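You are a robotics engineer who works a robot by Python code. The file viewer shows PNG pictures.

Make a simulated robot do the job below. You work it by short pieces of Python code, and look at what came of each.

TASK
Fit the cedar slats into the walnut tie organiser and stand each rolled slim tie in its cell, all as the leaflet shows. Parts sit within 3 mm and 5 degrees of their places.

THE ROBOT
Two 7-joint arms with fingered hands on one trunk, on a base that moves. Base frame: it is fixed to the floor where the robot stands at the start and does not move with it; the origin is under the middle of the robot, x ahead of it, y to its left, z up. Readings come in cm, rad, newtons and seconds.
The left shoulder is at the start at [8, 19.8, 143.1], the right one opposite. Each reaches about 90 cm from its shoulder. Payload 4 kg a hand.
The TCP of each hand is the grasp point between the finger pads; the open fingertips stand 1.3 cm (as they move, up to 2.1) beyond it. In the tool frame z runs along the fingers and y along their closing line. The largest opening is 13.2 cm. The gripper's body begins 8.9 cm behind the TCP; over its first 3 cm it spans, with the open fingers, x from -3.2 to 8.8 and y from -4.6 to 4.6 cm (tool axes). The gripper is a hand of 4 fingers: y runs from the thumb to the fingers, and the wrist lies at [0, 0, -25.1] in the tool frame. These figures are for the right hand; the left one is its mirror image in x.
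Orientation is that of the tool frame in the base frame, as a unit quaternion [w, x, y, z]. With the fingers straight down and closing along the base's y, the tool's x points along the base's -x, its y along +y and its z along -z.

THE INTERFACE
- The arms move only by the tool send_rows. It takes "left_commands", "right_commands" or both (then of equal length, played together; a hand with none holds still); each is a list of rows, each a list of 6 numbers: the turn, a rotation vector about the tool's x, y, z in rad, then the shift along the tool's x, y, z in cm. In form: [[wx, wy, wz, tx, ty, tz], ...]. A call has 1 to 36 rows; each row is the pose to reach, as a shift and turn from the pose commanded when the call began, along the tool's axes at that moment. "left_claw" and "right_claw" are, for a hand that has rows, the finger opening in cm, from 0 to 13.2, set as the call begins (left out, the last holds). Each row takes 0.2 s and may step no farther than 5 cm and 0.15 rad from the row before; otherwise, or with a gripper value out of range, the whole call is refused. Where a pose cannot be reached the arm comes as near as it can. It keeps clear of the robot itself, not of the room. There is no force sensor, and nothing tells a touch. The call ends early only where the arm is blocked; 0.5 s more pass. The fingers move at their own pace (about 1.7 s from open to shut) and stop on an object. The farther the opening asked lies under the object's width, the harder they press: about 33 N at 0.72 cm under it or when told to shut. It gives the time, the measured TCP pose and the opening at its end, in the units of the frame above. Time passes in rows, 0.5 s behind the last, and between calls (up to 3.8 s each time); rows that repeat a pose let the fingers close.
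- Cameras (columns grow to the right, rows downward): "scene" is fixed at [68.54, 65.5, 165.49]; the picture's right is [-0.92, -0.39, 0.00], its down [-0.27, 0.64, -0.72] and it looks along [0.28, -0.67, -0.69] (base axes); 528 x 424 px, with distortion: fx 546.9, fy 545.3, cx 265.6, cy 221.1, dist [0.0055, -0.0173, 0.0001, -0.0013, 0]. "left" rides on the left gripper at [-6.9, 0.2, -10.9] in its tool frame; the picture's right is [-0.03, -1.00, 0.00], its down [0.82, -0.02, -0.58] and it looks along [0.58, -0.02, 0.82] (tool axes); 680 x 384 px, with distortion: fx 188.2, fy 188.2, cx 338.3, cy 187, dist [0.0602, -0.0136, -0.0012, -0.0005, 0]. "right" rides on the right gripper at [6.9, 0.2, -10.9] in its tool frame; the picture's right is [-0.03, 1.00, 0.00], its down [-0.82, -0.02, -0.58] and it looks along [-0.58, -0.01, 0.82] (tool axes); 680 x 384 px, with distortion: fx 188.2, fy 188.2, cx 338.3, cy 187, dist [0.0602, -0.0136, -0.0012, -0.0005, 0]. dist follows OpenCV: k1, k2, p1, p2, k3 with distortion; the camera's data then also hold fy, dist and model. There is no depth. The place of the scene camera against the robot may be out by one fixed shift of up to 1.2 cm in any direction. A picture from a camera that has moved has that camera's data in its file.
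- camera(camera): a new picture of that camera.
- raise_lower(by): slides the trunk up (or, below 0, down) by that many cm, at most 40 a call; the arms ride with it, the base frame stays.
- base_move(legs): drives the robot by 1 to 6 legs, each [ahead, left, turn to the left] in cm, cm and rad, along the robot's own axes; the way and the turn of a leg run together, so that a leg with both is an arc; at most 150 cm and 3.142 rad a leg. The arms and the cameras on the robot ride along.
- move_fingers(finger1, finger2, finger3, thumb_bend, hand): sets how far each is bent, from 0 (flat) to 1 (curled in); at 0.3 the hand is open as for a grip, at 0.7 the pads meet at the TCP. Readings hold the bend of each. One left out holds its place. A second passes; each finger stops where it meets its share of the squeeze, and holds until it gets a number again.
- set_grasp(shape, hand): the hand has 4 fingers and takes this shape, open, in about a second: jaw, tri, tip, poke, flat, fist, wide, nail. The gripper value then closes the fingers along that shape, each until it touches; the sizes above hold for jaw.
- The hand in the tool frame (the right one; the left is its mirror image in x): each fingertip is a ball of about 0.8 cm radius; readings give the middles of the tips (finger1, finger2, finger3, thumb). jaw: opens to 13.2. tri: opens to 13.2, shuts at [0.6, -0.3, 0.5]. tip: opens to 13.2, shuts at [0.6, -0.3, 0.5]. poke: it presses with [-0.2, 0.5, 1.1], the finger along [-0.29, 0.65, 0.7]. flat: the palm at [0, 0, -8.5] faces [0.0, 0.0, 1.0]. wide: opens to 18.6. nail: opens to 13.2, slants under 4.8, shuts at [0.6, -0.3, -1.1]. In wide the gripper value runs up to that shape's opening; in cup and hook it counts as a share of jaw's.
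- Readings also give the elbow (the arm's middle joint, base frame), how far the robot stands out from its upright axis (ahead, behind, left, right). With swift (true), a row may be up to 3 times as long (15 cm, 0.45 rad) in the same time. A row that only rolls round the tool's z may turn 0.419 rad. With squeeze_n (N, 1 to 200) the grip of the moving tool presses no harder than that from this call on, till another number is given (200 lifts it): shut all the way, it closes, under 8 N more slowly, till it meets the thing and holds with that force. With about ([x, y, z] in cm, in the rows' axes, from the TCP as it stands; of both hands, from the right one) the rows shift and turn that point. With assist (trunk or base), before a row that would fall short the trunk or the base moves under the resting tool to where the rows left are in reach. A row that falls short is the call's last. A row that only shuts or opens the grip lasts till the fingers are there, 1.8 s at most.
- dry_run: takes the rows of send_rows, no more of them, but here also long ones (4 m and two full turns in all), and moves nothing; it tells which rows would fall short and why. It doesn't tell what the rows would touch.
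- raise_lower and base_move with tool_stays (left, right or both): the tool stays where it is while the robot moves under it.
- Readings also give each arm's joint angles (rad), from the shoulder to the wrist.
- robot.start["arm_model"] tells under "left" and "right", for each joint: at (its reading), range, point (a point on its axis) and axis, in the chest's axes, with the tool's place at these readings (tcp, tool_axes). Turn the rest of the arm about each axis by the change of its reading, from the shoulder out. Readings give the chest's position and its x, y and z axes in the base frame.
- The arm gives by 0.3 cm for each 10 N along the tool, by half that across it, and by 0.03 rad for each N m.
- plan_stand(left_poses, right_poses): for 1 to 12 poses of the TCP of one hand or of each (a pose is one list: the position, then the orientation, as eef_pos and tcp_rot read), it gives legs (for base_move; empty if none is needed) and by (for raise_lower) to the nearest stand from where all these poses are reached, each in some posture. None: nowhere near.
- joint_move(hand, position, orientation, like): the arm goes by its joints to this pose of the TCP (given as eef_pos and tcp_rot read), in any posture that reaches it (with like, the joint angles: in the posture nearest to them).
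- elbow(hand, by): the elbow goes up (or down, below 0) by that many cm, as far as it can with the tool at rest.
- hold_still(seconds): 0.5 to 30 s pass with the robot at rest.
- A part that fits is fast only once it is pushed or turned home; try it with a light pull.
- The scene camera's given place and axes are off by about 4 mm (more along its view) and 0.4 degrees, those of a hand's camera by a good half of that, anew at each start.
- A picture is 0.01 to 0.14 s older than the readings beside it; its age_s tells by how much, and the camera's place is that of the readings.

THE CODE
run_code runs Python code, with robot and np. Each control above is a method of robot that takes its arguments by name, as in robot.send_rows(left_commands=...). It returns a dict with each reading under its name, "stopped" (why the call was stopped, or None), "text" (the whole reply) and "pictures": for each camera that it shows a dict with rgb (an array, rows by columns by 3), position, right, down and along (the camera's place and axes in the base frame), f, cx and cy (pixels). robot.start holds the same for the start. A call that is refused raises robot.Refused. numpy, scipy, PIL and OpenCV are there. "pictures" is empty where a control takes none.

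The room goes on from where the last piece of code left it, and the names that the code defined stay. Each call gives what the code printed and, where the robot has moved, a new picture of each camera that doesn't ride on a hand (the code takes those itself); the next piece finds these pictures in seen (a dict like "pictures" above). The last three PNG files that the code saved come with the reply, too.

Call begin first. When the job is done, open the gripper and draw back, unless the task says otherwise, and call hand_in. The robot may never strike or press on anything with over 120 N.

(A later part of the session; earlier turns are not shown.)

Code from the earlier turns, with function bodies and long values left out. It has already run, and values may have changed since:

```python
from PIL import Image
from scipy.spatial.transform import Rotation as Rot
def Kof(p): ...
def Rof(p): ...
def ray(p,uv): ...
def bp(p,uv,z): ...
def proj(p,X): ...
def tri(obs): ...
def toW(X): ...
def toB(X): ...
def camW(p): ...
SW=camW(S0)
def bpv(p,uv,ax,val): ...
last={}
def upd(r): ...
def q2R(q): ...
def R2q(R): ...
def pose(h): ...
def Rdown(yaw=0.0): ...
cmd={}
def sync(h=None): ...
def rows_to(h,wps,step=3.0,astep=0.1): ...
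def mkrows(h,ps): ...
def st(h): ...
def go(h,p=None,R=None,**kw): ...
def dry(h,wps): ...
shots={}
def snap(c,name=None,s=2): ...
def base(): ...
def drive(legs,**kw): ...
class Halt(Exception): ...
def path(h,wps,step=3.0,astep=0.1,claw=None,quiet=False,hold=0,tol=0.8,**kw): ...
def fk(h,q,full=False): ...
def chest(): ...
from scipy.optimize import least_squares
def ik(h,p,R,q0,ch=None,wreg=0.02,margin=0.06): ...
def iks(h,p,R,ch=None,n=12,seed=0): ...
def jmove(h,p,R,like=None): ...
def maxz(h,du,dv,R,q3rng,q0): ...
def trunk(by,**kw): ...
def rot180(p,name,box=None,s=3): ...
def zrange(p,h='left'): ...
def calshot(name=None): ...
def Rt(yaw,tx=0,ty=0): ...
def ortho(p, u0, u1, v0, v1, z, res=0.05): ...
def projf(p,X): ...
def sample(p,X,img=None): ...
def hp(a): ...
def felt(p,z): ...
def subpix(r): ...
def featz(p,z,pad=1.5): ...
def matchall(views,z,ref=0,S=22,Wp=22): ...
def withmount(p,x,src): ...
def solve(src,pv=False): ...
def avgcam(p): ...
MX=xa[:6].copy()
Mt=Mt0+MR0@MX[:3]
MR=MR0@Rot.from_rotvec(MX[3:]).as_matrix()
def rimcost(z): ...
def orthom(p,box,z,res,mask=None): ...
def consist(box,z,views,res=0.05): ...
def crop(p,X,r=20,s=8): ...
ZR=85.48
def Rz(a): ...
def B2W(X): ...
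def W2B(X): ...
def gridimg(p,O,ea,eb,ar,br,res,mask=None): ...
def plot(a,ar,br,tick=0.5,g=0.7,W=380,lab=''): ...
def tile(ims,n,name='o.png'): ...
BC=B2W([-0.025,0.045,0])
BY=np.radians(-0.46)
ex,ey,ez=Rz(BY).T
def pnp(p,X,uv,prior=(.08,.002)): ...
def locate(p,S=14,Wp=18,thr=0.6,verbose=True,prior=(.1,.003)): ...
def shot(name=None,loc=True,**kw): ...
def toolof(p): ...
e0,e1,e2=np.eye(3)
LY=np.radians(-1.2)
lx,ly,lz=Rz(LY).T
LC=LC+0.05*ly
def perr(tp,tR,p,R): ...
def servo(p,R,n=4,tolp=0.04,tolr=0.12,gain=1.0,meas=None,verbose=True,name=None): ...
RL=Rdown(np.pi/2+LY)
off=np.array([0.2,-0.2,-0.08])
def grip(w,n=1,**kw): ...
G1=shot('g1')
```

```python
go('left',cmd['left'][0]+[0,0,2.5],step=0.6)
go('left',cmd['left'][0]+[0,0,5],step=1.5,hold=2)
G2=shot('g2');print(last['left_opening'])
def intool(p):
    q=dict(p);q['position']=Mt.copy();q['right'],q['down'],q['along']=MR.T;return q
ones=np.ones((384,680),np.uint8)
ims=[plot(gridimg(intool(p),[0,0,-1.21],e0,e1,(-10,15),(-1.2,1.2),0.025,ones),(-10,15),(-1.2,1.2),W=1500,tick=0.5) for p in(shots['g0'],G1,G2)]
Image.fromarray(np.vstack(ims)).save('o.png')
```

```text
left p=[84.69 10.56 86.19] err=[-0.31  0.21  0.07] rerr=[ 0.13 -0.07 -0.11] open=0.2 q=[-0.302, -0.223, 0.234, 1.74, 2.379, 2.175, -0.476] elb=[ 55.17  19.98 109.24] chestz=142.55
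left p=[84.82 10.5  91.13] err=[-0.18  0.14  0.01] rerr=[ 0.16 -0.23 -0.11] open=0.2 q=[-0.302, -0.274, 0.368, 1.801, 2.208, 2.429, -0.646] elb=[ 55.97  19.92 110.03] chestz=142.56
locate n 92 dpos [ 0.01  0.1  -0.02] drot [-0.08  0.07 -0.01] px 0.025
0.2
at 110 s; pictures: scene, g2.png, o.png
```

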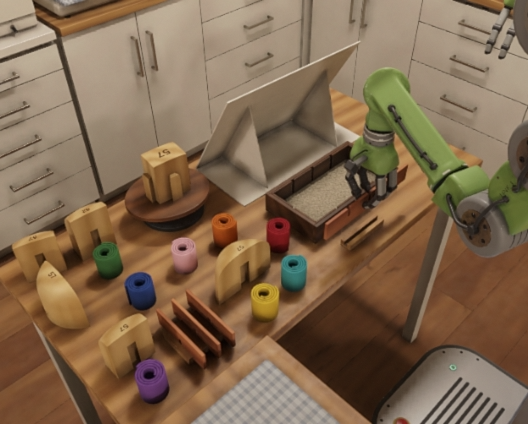

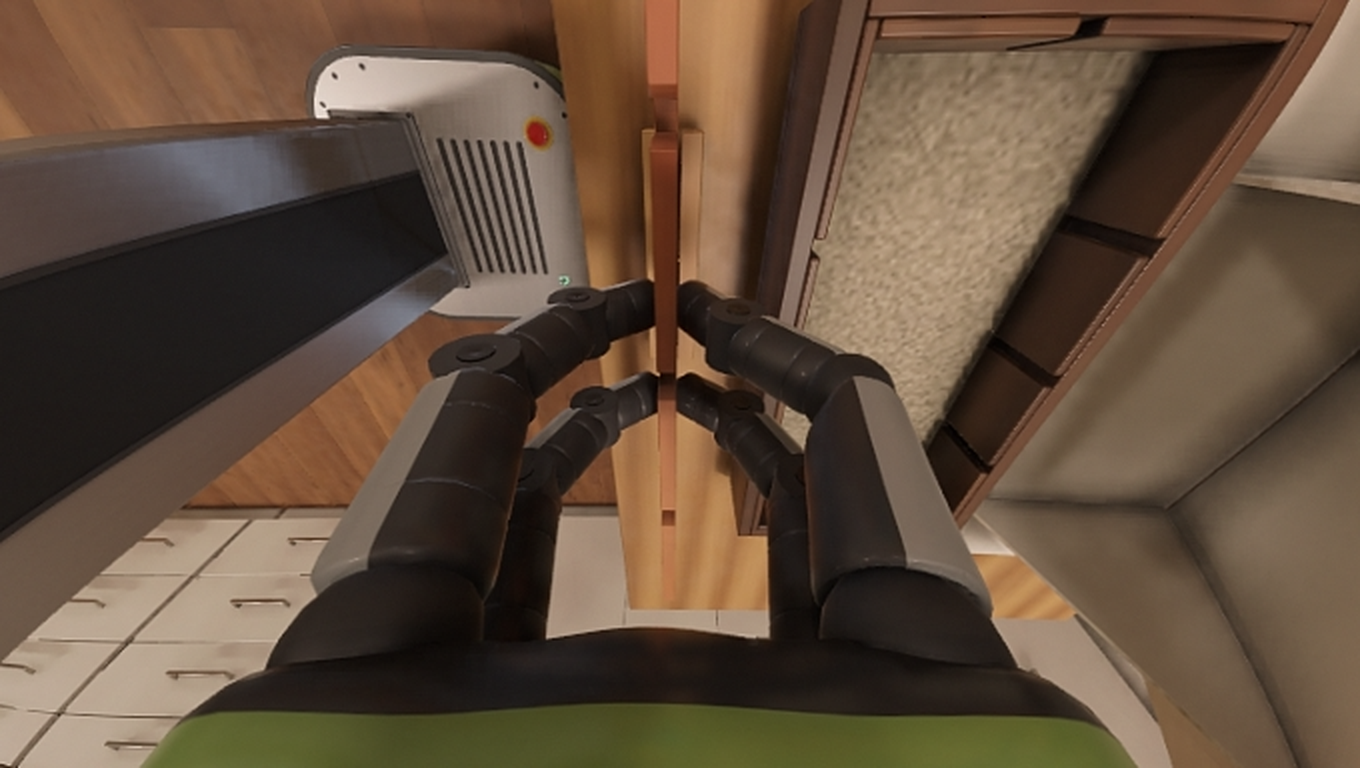

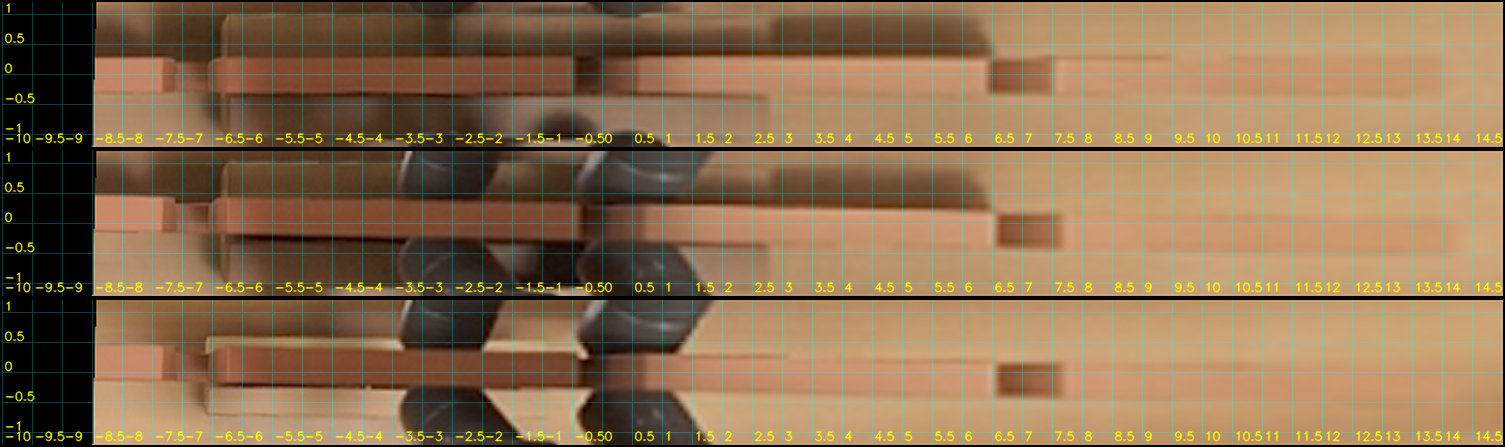

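```python
RB=Rdown(np.pi/2+BY)
go('left',BC+[0,0,91.1]+off,RB,step=2)
go('left',BC+[0,0,89.8]+off,RB,hold=2)
G3=shot('g3')
def edgepos(prof,xs,x0,w=0.15,sig=1.5):
    from scipy.ndimage import gaussian_filter1d
    g=np.linalg.norm(gaussian_filter1d(np.nan_to_num(prof),sig,axis=0,order=1),axis=-1)
    idx=np.where(np.abs(xs-x0)<w)[0];i=idx[np.argmax(g[idx])]
    d=(g[i-1]-g[i+1])/(2*(g[i-1]-2*g[i]+g[i+1])+1e-9);return xs[i]+np.clip(d,-1,1)*(xs[1]-xs[0]),g[i]
def slatline(p,zt,xs,y0=0,k0=0,half=0.3,w=0.15,verbose=True):
    q=intool(p);out=[];ys=np.arange(-1.5,1.5+1e-9,0.02)
    for x in xs:
        a=gridimg(q,[0,0,zt],e0,e1,(x-.3,x+.3),(-1.5,1.5),0.02,ones).mean(1);c=y0+k0*x
        (a1,g1),(a2,g2)=edgepos(a,ys,c-half,w),edgepos(a,ys,c+half,w);out.append((x,(a1+a2)/2,a2-a1,min(g1,g2)))
    out=np.array(out);s=least_squares(lambda t:(t[0]+t[1]*out[:,0]-out[:,1])/0.01,[y0,k0],loss='cauchy')
    if verbose: print(np.round(np.c_[out,s.fun*.01],3).T.tolist())
    return s.x
XS=[-8,-5.8,-5,-4.2,-1.6,2.5,3.5,4.5,5.5,8.5,9.5,10.5,11.5,12.5]
print(slatline(G3,-1.31,XS,0.02,-0.02).tolist())
print(slatline(shots['g0'],-1.21,XS,0.0,0).tolist())
ims=[plot(gridimg(intool(p),[0,0,z],e0,e1,(-9,15),(-1.2,1.2),0.025,ones),(-9,15),(-1.2,1.2),W=1500,tick=1) for p,z in((shots['g0'],-1.21),(G3,-1.31))]
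Image.fromarray(np.vstack(ims)).save('o.png')
```

```text
left p=[98.    5.62 91.08] err=[-0.05  0.13  0.06] rerr=[ 0.06  0.1  -0.22] open=0.2 q=[-0.316, 0.209, 0.248, 1.349, 2.323, 2.269, -0.511] elb=[ 69.    15.71 112.93] chestz=142.6
left p=[97.84  5.67 89.98] err=[-0.22  0.18  0.26] rerr=[-0.06 -0.1  -0.22] open=0.23 q=[-0.316, 0.216, 0.222, 1.339, 2.358, 2.213, -0.475] elb=[ 68.5   15.55 112.55] chestz=142.61
locate n 49 dpos [ 0.04 -0.09  0.01] drot [ 0.22 -0.01 -0.03] px 0.046
[[-8.0, -5.8, -5.0, -4.2, -1.6, 2.5, 3.5, 4.5, 5.5, 8.5, 9.5, 10.5, 11.5, 12.5], [0.146, 0.115, 0.106, 0.09, 0.044, -0.006, -0.026, -0.05, -0.068, -0.164, -0.179, -0.239, -0.165, -0.21], [0.624, 0.618, 0.623, 0.618, 0.6, 0.608, 0.62, 0.6, 0.595, 0.622, 0.628, 0.551, 0.406, 0.46], [16.948, 8.319, 7.256, 6.19, 5.119, 15.581, 29.67, 28.183, 24.044, 5.001, 3.531, 1.728, 1.678, 1.959], [0.006, 0.001, -0.003, -0.001, 0.003, -0.014, -0.01, -0.002, -0.0, 0.047, 0.045, 0.089, -0.002, 0.027]]
[0.021136396572475676, -0.016335570118379605]
[[-8.0, -5.8, -5.0, -4.2, -1.6, 2.5, 3.5, 4.5, 5.5, 8.5, 9.5, 10.5, 11.5, 12.5], [0.005, -0.015, -0.015, -0.008, -0.047, -0.01, 0.016, -0.004, -0.011, -0.027, 0.009, -0.013, -0.021, -0.031], [0.545, 0.582, 0.574, 0.568, 0.666, 0.606, 0.537, 0.553, 0.566, 0.492, 0.642, 0.661, 0.678, 0.694], [6.891, 11.422, 8.896, 9.911, 13.79, 10.328, 3.118, 4.325, 3.885, 2.191, 2.207, 2.556, 3.651, 2.41], [-0.011, 0.008, 0.008, -0.0, 0.038, -0.002, -0.029, -0.009, -0.003, 0.011, -0.025, -0.004, 0.003, 0.013]]
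[-0.010414511986326189, -0.0006113985361669704]
at 113 s; pictures: scene, g3.png, o.png
```

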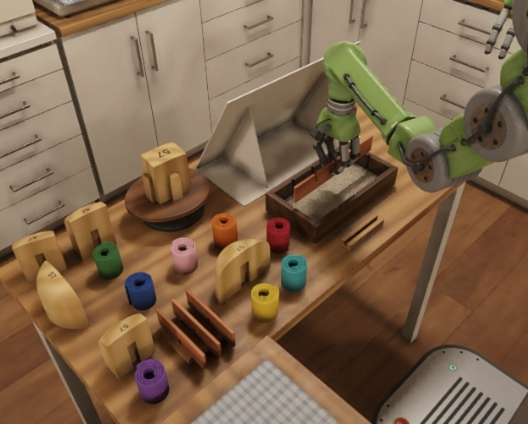

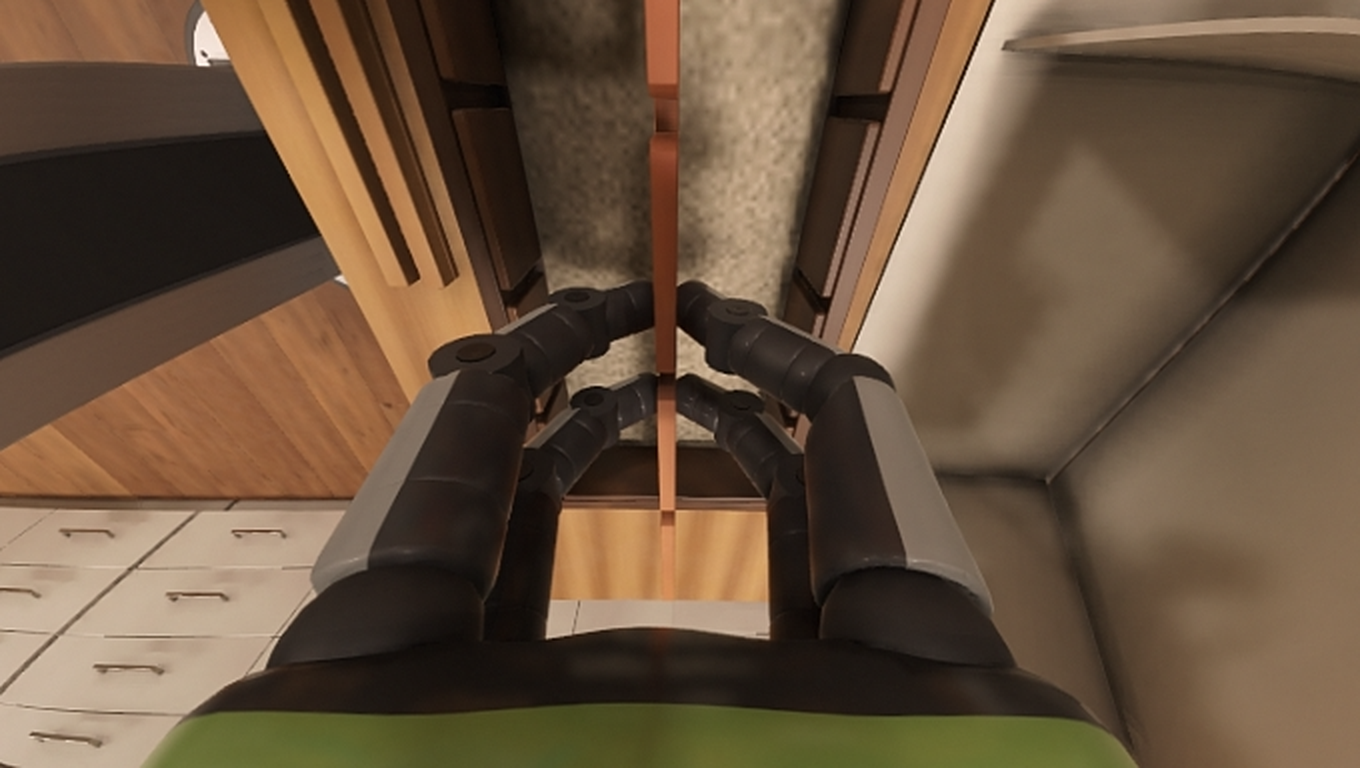

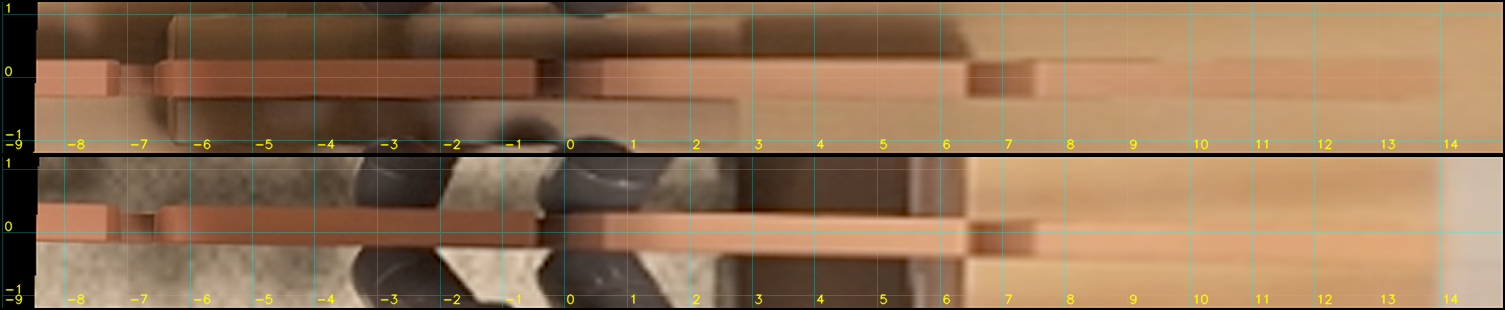

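```python
Ts=np.array([-0.01,0.018,-1.38]);TsR=Rot.from_rotvec([0,0,-0.0175]).as_matrix();SH=4.22
def corners(s,half):
    tp,tR=toolof(s);return W2B([tp+tR@(Ts+TsR@np.array([x,0,SH])) for x in(-half,half)])
def align(target,Rgoal,half,n=6,tol=0.045,name=None,gain=0.6):
    # target: bottom centre of slat (W)
    Rt_=Rgoal@TsR.T;pt=np.array(target)-Rt_@(Ts+TsR@[0,0,SH])
    goal=W2B([np.array(target)+Rgoal@[x,0,0] for x in(-half,half)])
    for i in range(n+1):
        s=shot(name,verbose=False);E=corners(s,half)-goal;tp,tR=toolof(s);dp,dr=perr(tp,tR,pt,Rt_)
        print(' n',s['nloc'],'E',np.round(E,3).tolist(),'dr',np.degrees(dr))
        if i==n or np.abs(E[:,:2]).max()<tol and np.abs(E[:,2]).max()<0.15: break
        assert np.abs(dp).max()<2 and np.abs(dr).max()<0.1 and s['nloc']>4
        g=1 if np.abs(dp).max()>0.3 or np.abs(dr).max()>0.012 else gain
        go('left',cmd['left'][0]+g*dp,Rot.from_rotvec(g*dr).as_matrix()@cmd['left'][1],hold=2,quiet=True)
    return s
s=align(BC+[0,0,ZR+0.8],RB,13.7,n=2)
s=align(BC+[0,0,ZR+0.3],RB,13.7,n=7,name='h0')
```

```text
n 49 E [[-0.076, -0.159, 0.818], [0.27, -0.157, 0.785]] dr [-0.07  0.12 -0.72]
 n 48 E [[-0.096, 0.062, -0.072], [0.026, 0.062, -0.083]] dr [-0.02  0.04 -0.25]
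 n 47 E [[-0.076, 0.024, -0.014], [0.034, 0.025, -0.025]] dr [-0.02  0.07 -0.23]
 n 47 E [[-0.077, 0.025, 0.483], [0.032, 0.026, 0.477]] dr [-0.01  0.08 -0.23]
 n 44 E [[0.08, 0.003, 0.039], [-0.052, 0.003, -0.029]] dr [-0.14  0.03  0.27]
 n 44 E [[0.064, 0.004, 0.04], [-0.062, 0.005, -0.028]] dr [-0.14  0.02  0.26]
 n 47 E [[-0.031, -0.016, 0.074], [0.082, -0.015, -0.005]] dr [-0.17 -0.04 -0.24]
 n 50 E [[-0.099, -0.005, -0.056], [0.027, -0.004, 0.176]] dr [ 0.49 -0.08 -0.26]
 n 45 E [[0.073, -0.0, -0.034], [-0.049, 0.0, -0.005]] dr [0.06 0.16 0.26]
 n 45 E [[0.079, -0.001, -0.03], [-0.042, -0.001, -0.002]] dr [0.06 0.17 0.25]
 n 49 E [[-0.036, 0.001, 0.09], [0.077, 0.001, -0.07]] dr [-0.33 -0.18 -0.24]
at 119 s; pictures: scene, h0.png
```

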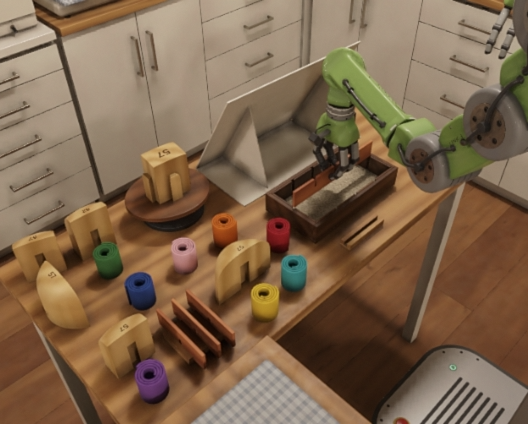

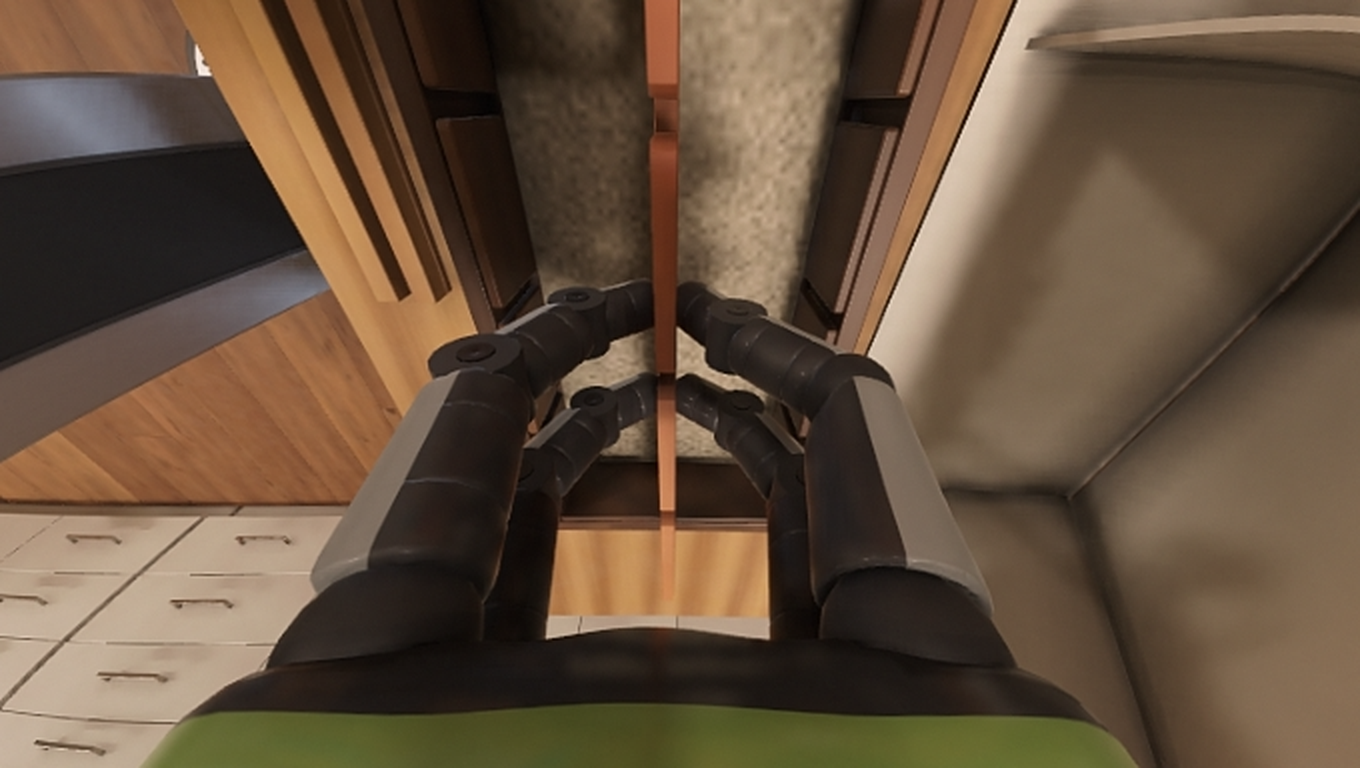

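```python
def status(name=None,half=13.7,base_=None):
    s=shot(name,verbose=False);c=corners(s,half)
    print(' n',s['nloc'],'corners',np.round(c,3).tolist(),'cmd-true',cmd['left'][0]-toolof(s)[0],'cmd-read',cmd['left'][0]-pose('left')[0]);return s
status()
go('left',cmd['left'][0]+[-0.02,0,-0.3],step=0.15,hold=1,quiet=True);status()
go('left',cmd['left'][0]+[0,0,-0.3],step=0.15,hold=1,quiet=True);s=status('h1')
ims=[plot(gridimg(intool(p),[0,0,-1.38],e0,e1,(-9,15),(-1.2,1.2),0.025,ones),(-9,15),(-1.2,1.2),W=1500,tick=1) for p in(G3,s)]
Image.fromarray(np.vstack(ims)).save('o.png')
```

```text
n 49 corners [[-0.036, 13.7, 85.867], [0.08, -13.699, 85.71]] cmd-true [ 0.1  -0.07 -0.18] cmd-read [ 0.22 -0.17 -0.15]
 n 47 corners [[-0.143, 13.658, 85.549], [-0.034, -13.741, 85.373]] cmd-true [ 0.19 -0.03 -0.16] cmd-read [ 0.23  0.05 -0.13]
 n 47 corners [[-0.148, 13.721, 85.276], [-0.056, -13.678, 85.072]] cmd-true [ 0.2  -0.09 -0.17] cmd-read [ 0.25 -0.1  -0.09]
at 121 s; pictures: scene, h1.png, o.png
```

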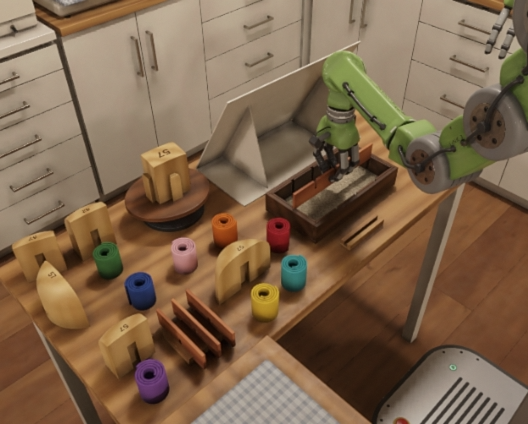

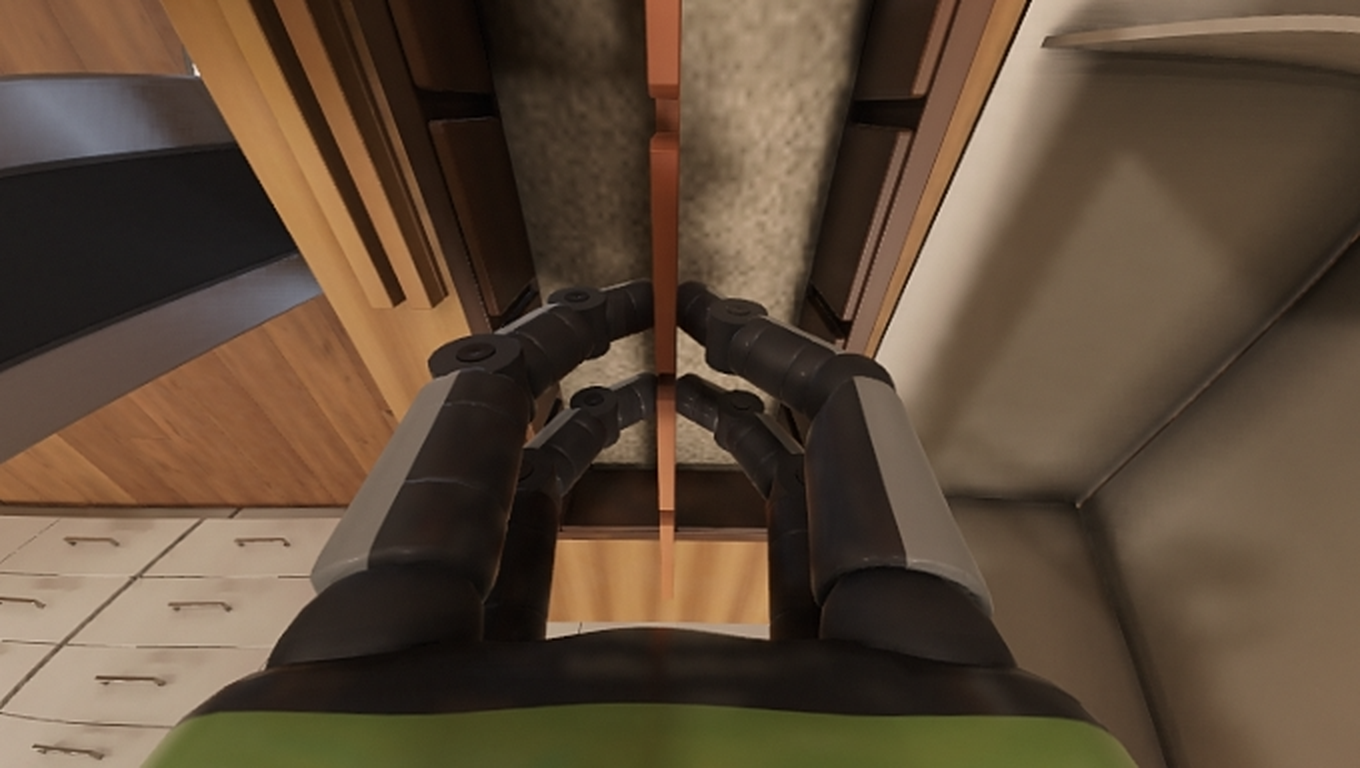

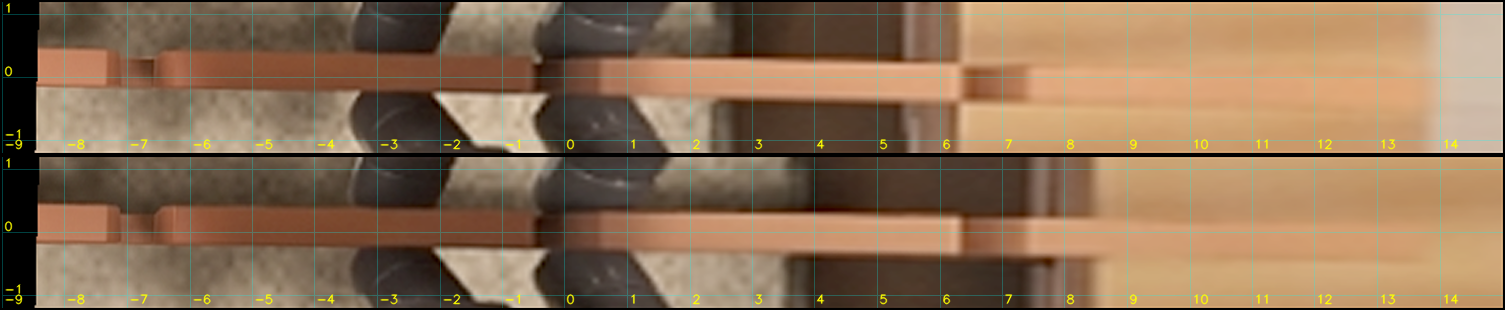

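```python
for dz,du in[(-0.7,0.08),(-1.2,0),(-1.2,0)]:
    go('left',cmd['left'][0]+[du,0,dz],step=0.25,hold=1,quiet=True);s=status('h2')
    d=(cmd['left'][0]-toolof(s)[0])[2]
    if d<-0.4: print('resist');break
ims=[plot(gridimg(intool(p),[0,0,-1.38],e0,e1,(-9,15),(-1.2,1.2),0.025,ones),(-9,15),(-1.2,1.2),W=1500,tick=1) for p in(G3,s)]
Image.fromarray(np.vstack(ims)).save('o.png')
```

```text
n 43 corners [[-0.12, 13.741, 84.527], [-0.048, -13.659, 84.348]] cmd-true [ 0.26 -0.11 -0.13] cmd-read [ 0.24 -0.19 -0.03]
 n 44 corners [[-0.088, 13.717, 83.294], [0.013, -13.683, 83.137]] cmd-true [ 0.22 -0.09 -0.11] cmd-read [ 0.41 -0.31 -0.09]
 n 44 corners [[-0.017, 13.685, 82.055], [0.075, -13.715, 81.893]] cmd-true [ 0.15 -0.05 -0.07] cmd-read [ 0.22 -0.18 -0.08]
at 124 s; pictures: scene, h2.png, o.png
```

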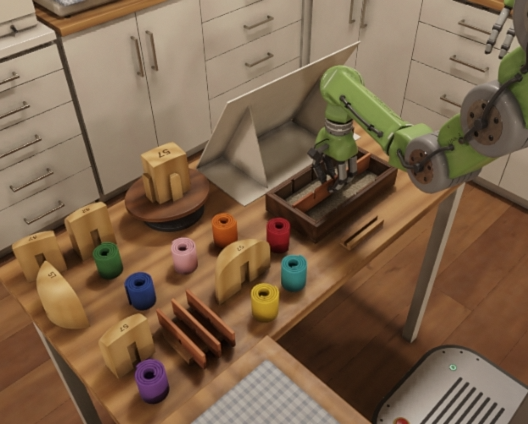

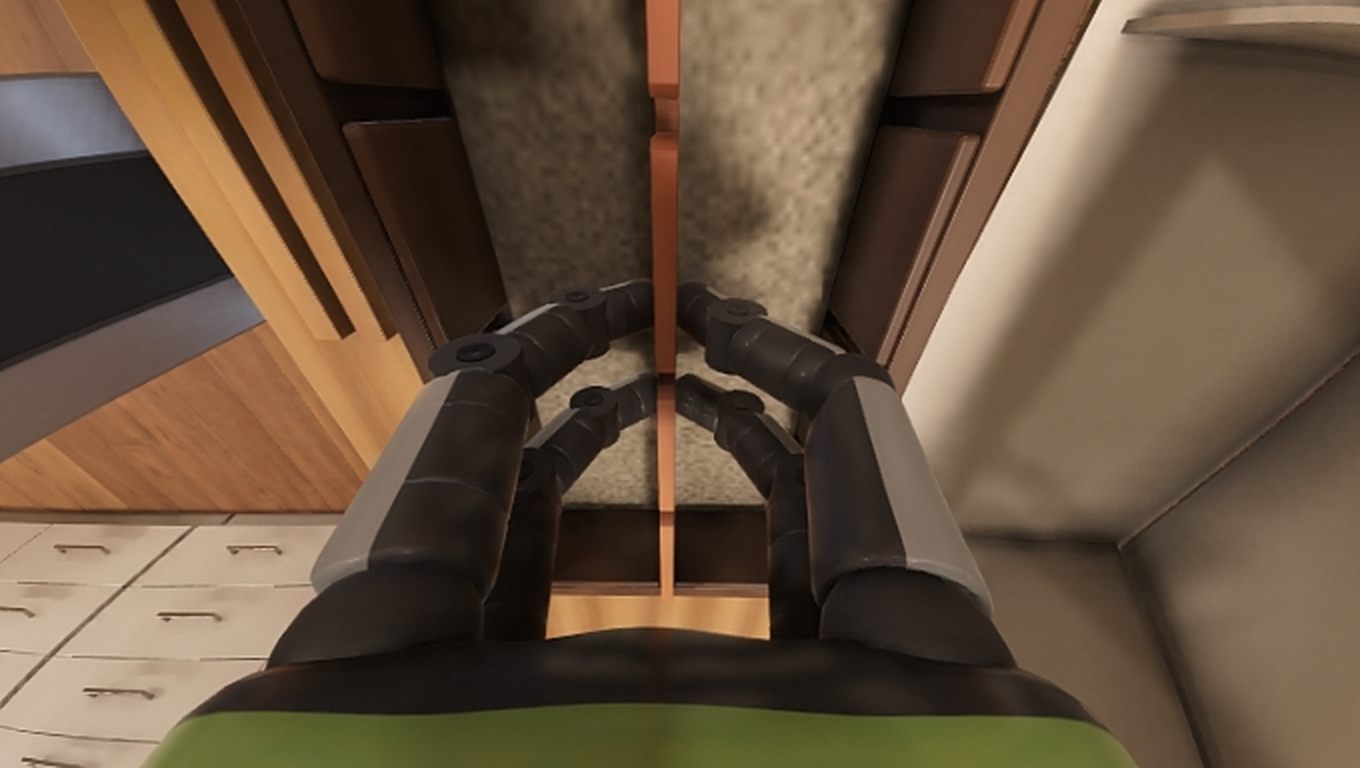

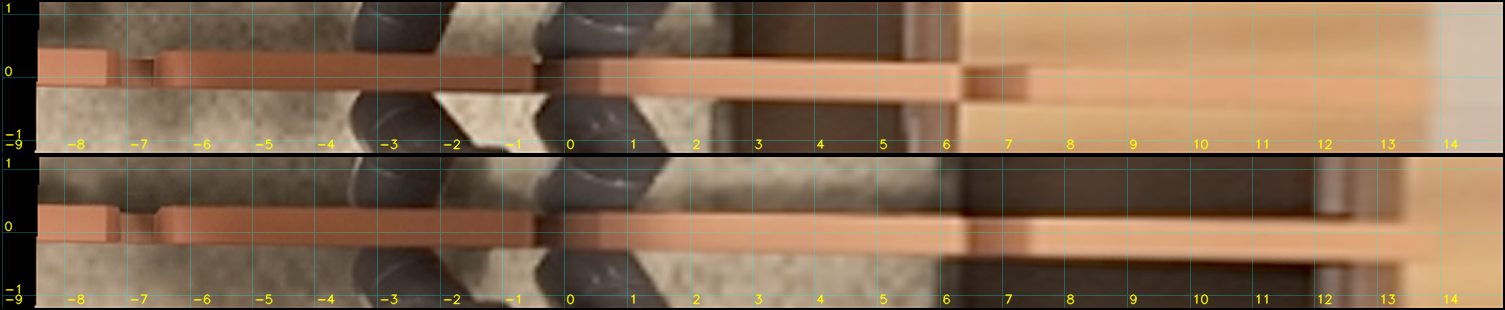

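```python
for dz in[-0.6,-0.3,-0.25]:
    go('left',cmd['left'][0]+[0,0,dz],step=0.15,hold=1,quiet=True);s=status()
ims=[plot(gridimg(intool(p),[0,0,-1.38],e0,e1,(-9,15),(-1.2,1.2),0.025,ones),(-9,15),(-1.2,1.2),W=1500,tick=1) for p in(G3,s)]
go('left',cmd['left'][0]+[0,0,0.15],quiet=True)
grip(2.2,3)
go('left',cmd['left'][0]+[0,0,3],step=1,quiet=True)
go('left',BC+[0,6,93],RB,claw=13.2,hold=4)
s=shot('h3')
ims.append(plot(gridimg(s,BC+[0,0,85.42],-ey,ex,(-15,15),(-1.2,1.2),0.025),(-15,15),(-1.2,1.2),W=1500,tick=1))
Image.fromarray(np.vstack(ims)).save('o.png')
```

```text
n 41 corners [[-0.038, 13.67, 81.508], [0.076, -13.73, 81.384]] cmd-true [ 0.15 -0.04 -0.14] cmd-read [ 0.22 -0.18 -0.06]
 n 43 corners [[-0.01, 13.67, 81.36], [0.079, -13.73, 81.241]] cmd-true [ 0.14 -0.04 -0.3 ] cmd-read [ 0.17 -0.14 -0.29]
 n 43 corners [[0.021, 13.669, 81.317], [0.125, -13.73, 81.212]] cmd-true [ 0.1  -0.04 -0.51] cmd-read [ 0.14 -0.14 -0.51]
open 2.11 [[-1.81, 1.87, 0.54], [1.74, 1.89, 0.45], [1.85, -1.83, 0.53], [-1.82, -1.86, 0.57]]
left p=[97.78 11.78 93.21] err=[-0.08  0.08  0.21] rerr=[ 0.03 -0.16 -0.22] open=13.18 q=[-0.182, 0.117, 0.349, 1.414, 2.236, 2.395, -0.73] elb=[ 67.73  17.37 112.5 ] chestz=142.46
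locate n 135 dpos [-0.04 -0.04 -0.05] drot [-0.05 -0.03  0.  ] px 0.032
at 132 s; pictures: scene, h3.png, o.png
```

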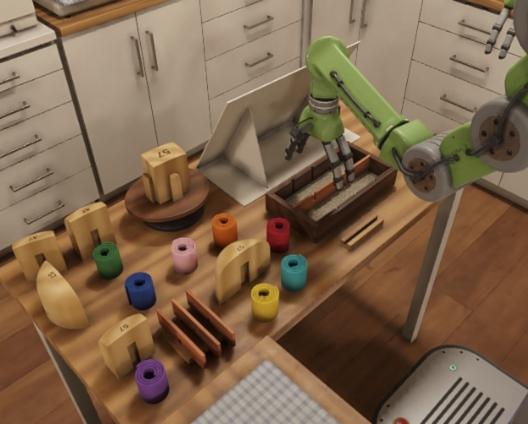

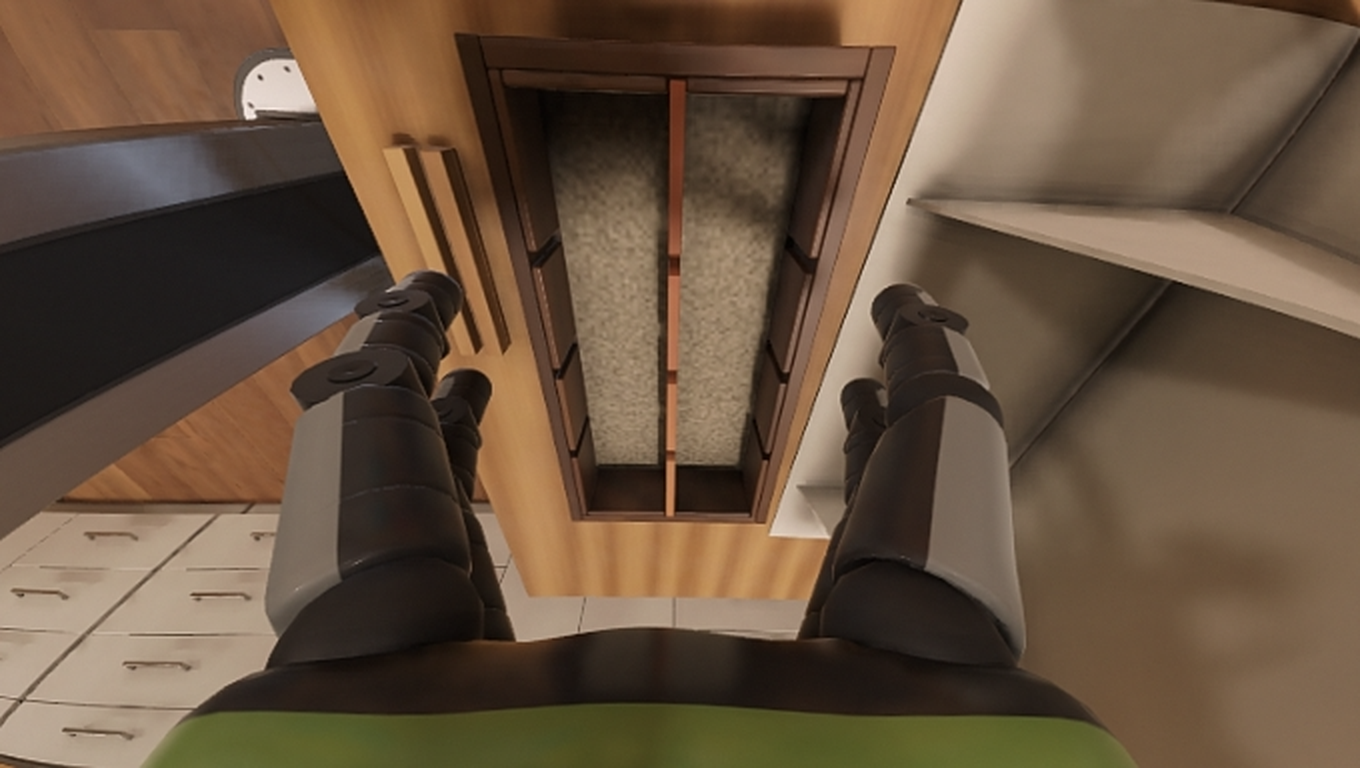

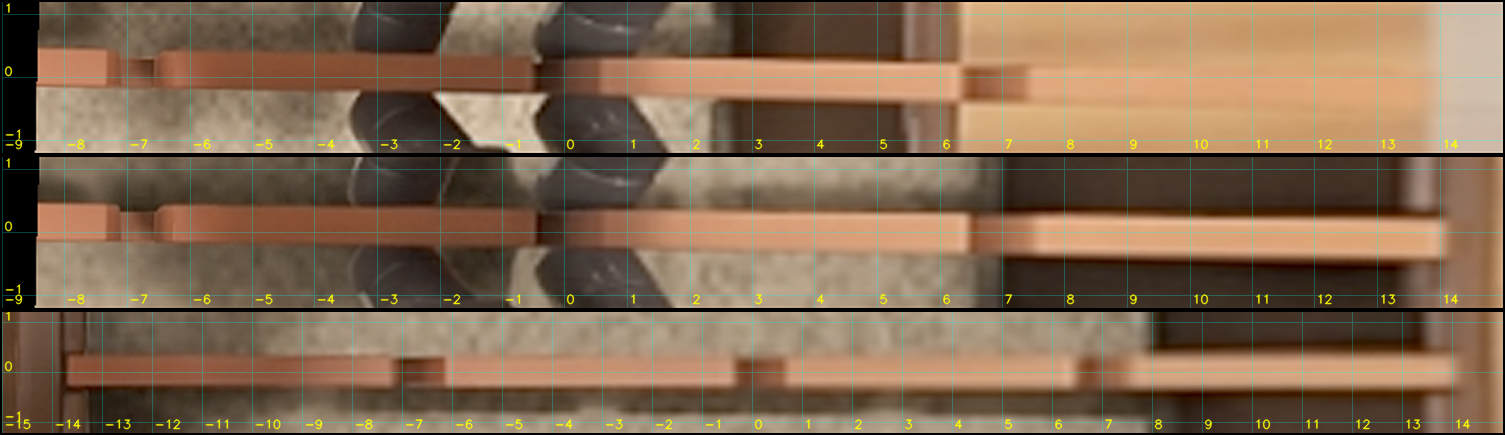

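```python
def fixold(p): return withmount(p,MX,'cam')
print(tri([(shots['s2'],[1235/2,443/2]),(fixold(shots['a1']),[205/2,178/2]),(fixold(shots['b0']),[281/2,284/2]),(SW,[722/3,743/3])]))
print('turntable block',tri([(fixold(shots['a3']),[248/2,320/2]),(SW,[492/3,460/3])]))
print('block2',tri([(fixold(shots['a3']),[175/2,487/2]),(SW,[372/3,983/3])]))
print('block far',tri([(fixold(shots['a3']),[40/2,266/2]),(SW,[258/3,632/3])]))
dry('left',[([92,20,98],Rdown(np.pi)),([90,38,98],Rdown(np.pi)),([92,54,98],Rdown(np.pi))]);
```

```text
(array([93.47, 39.31, 89.8 ]), [4.92, 2.22, 0.47, 2.91])
turntable block (array([120.76,  35.98,  95.72]), [3.69, 1.77])
block2 (array([93.21, 65.89, 89.74]), [1.79, 1.79])
block far (array([122.39,  55.3 ,  90.68]), [5.6, 2.63])
every row is in reach
left fingertips at the last pose, as now bent (base frame): [[101.0, 8.6, 97.5], [104.4, 7.2, 97.6], [110.0, 20.9, 97.4], [106.7, 22.3, 97.4]]
at 132 s; pictures: scene
```

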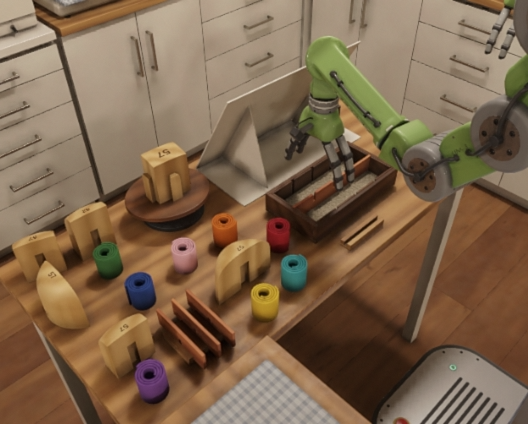

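```python
SV=[]
def ss(name=None):
    p=shot(name,verbose=False);SV.append(p);print('nloc',p['nloc']);return p
go('left',[95,16,96],Rdown(np.pi*0.75))
go('left',[95,28,96],Rdown(np.pi),hold=2);ss('v0')
go('left',[92,42,96],Rdown(np.pi),hold=2);ss()
go('left',[92,54,96],Rdown(np.pi),hold=2);ss('v2')
go('left',[89,52,96],Rdown(np.pi*1.5),hold=2);ss('v3')
```

```text
left p=[94.88 16.11 96.1 ] err=[-0.12  0.11  0.1 ] rerr=[-0.18 -0.31  0.  ] open=13.18 q=[-0.089, -0.003, 0.421, 1.583, 2.042, 2.646, -0.22] elb=[ 65.28  18.83 111.94] chestz=142.57
left p=[94.96 28.16 95.98] err=[-0.04  0.16 -0.02] rerr=[-0.11 -0.02 -0.16] open=13.18 q=[0.218, 0.066, 0.332, 1.606, 2.026, 2.667, 0.239] elb=[ 66.38  22.16 111.65] chestz=142.56
nloc 63
left p=[91.81 42.24 95.99] err=[-0.19  0.24 -0.01] rerr=[-0.11 -0.02 -0.16] open=13.18 q=[0.559, 0.133, 0.346, 1.494, 2.093, 2.588, -0.037] elb=[ 66.79  26.76 112.64] chestz=142.57
nloc 38
left p=[91.99 54.25 96.2 ] err=[-0.01  0.25  0.2 ] rerr=[-0.22 -0.04 -0.16] open=13.18 q=[0.764, 0.422, 0.22, 1.222, 2.257, 2.372, -0.079] elb=[ 69.43  33.81 115.63] chestz=142.57
nloc 5
left p=[88.79 52.16 96.01] err=[-0.21  0.16  0.01] rerr=[0.   0.   0.15] open=13.18 q=[0.777, 0.33, 0.161, 1.45, 2.143, 2.52, 1.374] elb=[ 67.1   31.33 113.42] chestz=142.57
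nloc 0
at 144 s; pictures: scene, v0.png, v2.png, v3.png
```

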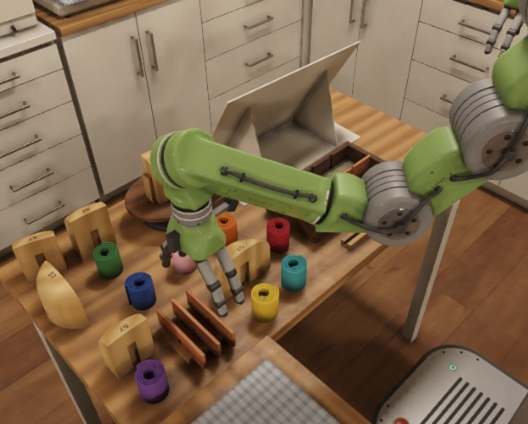

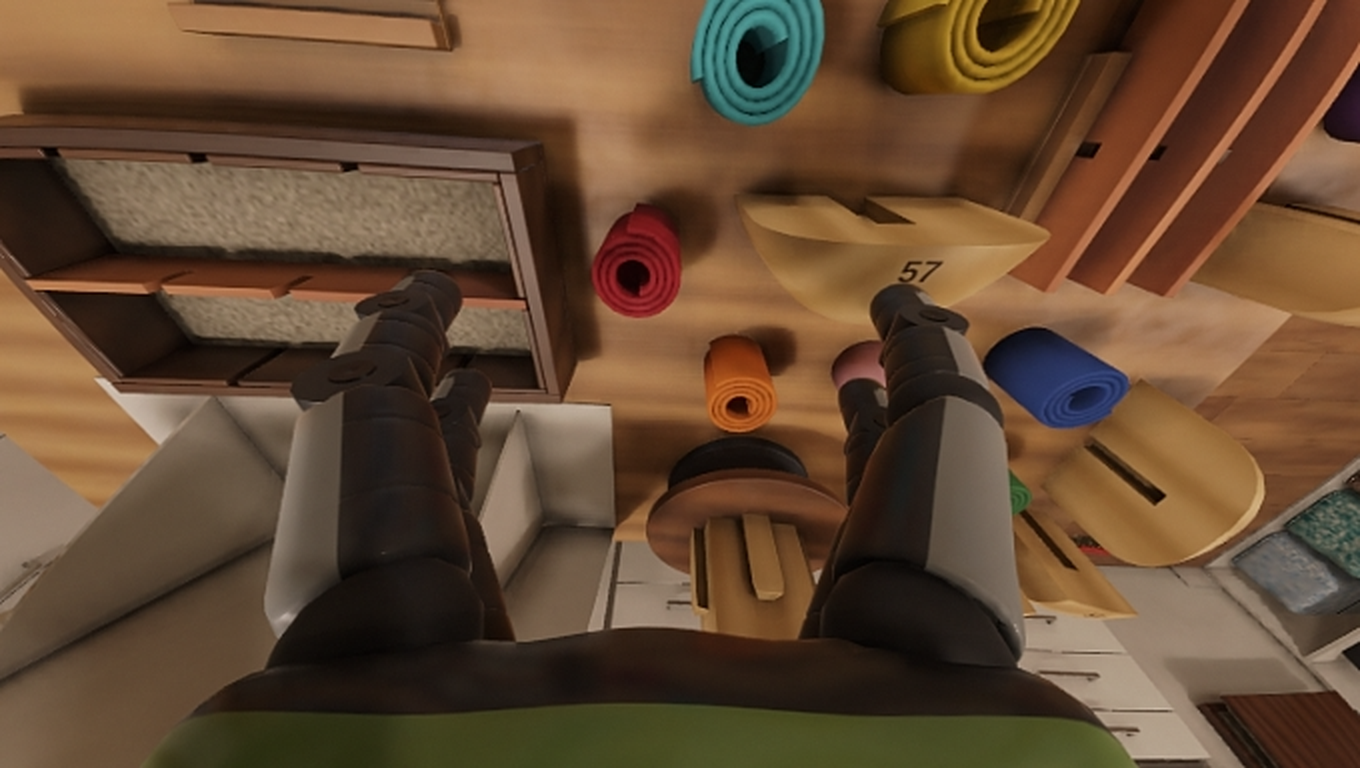

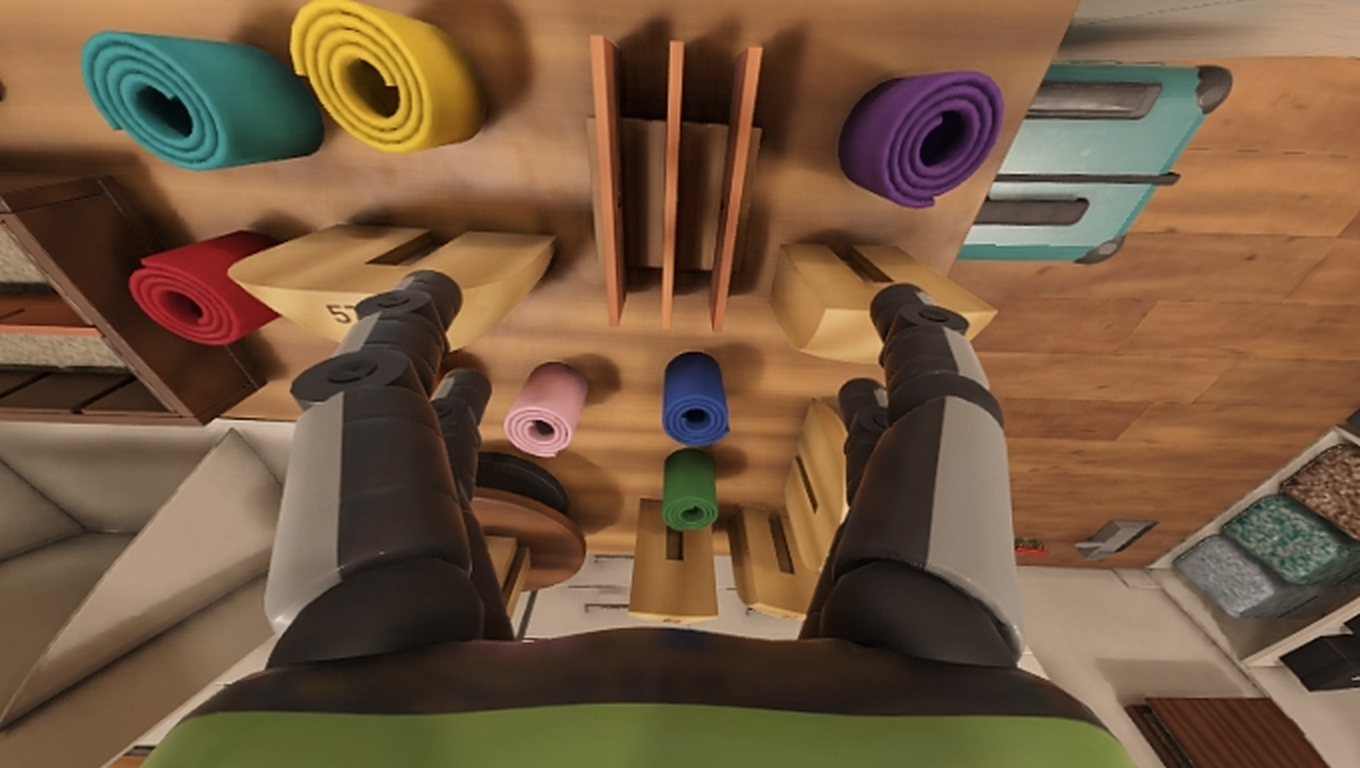

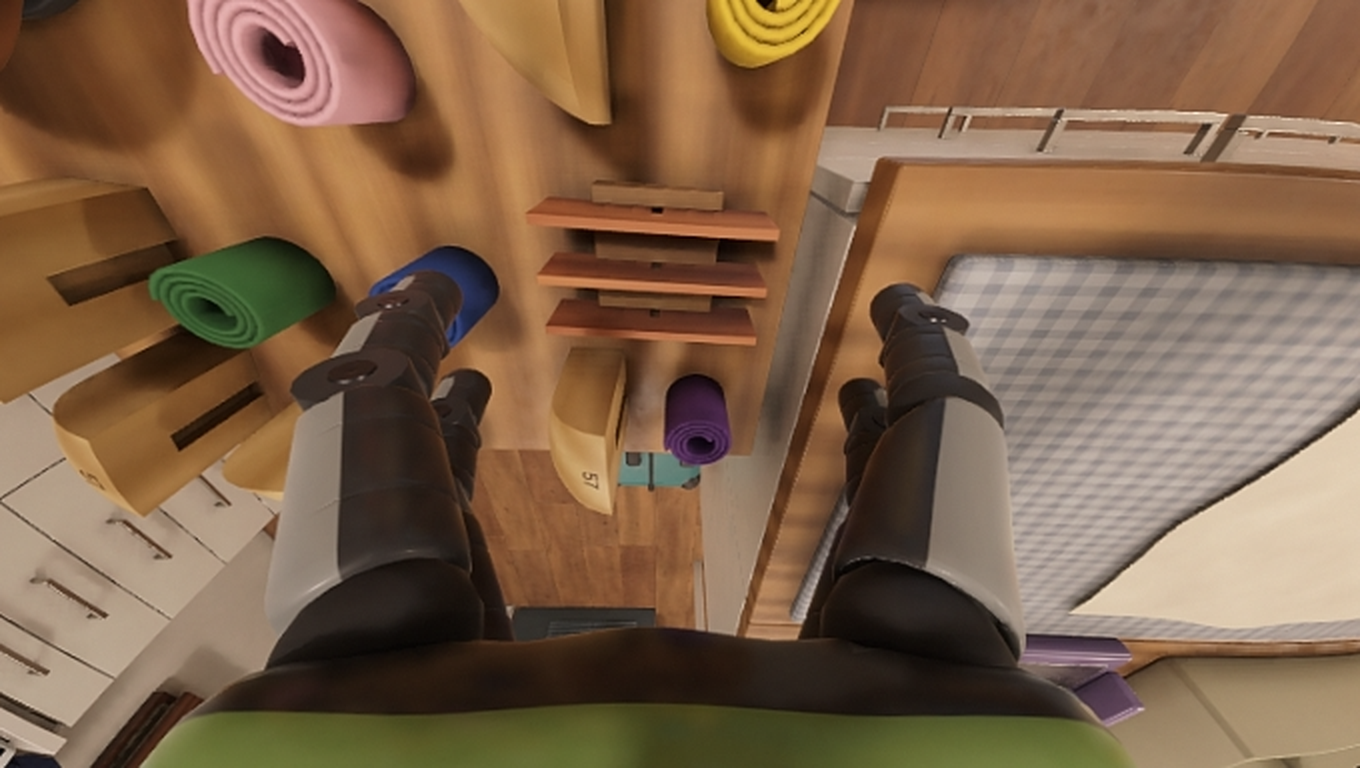

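```python
SV.pop(2)
rk=[SV[-1]]
go('left',[91,53.5,94],Rdown(np.pi),hold=2);rk.append(shot('k1',loc=False))
go('left',[90,53.5,94],Rdown(np.pi/2),hold=2);rk.append(shot('k2',loc=False))
go('left',[89,53.5,94],Rdown(0),hold=2);rk.append(shot('k3',loc=False))
ims=[plot(gridimg(p,[0,0,84.9],e0,e1,(81,98),(48.5,58.5),0.025),(81,98),(48.5,58.5),W=765,tick=1) for p in rk]
tile(ims,2)
```

```text
left p=[90.87 53.7  94.11] err=[-0.13  0.2   0.11] rerr=[0.   0.   0.09] open=13.18 q=[0.77, 0.374, 0.222, 1.246, 2.281, 2.332, -0.054] elb=[ 68.92  32.65 114.64] chestz=142.19
left p=[89.73 53.66 94.06] err=[-0.27  0.16  0.06] rerr=[-0.03 -0.25 -0.01] open=13.18 q=[0.785, 0.262, 0.414, 1.15, 2.304, 2.3, -1.618] elb=[ 67.91  32.5  115.09] chestz=142.19
left p=[88.64 53.54 93.94] err=[-0.36  0.04 -0.06] rerr=[ 0.16 -0.2  -0.02] open=13.18 q=[0.799, 0.007, 1.056, 0.552, 2.499, 1.965, -3.007] elb=[ 66.82  31.83 121.47] chestz=143.24
at 155 s; pictures: scene, k2.png, k3.png, o.png
```

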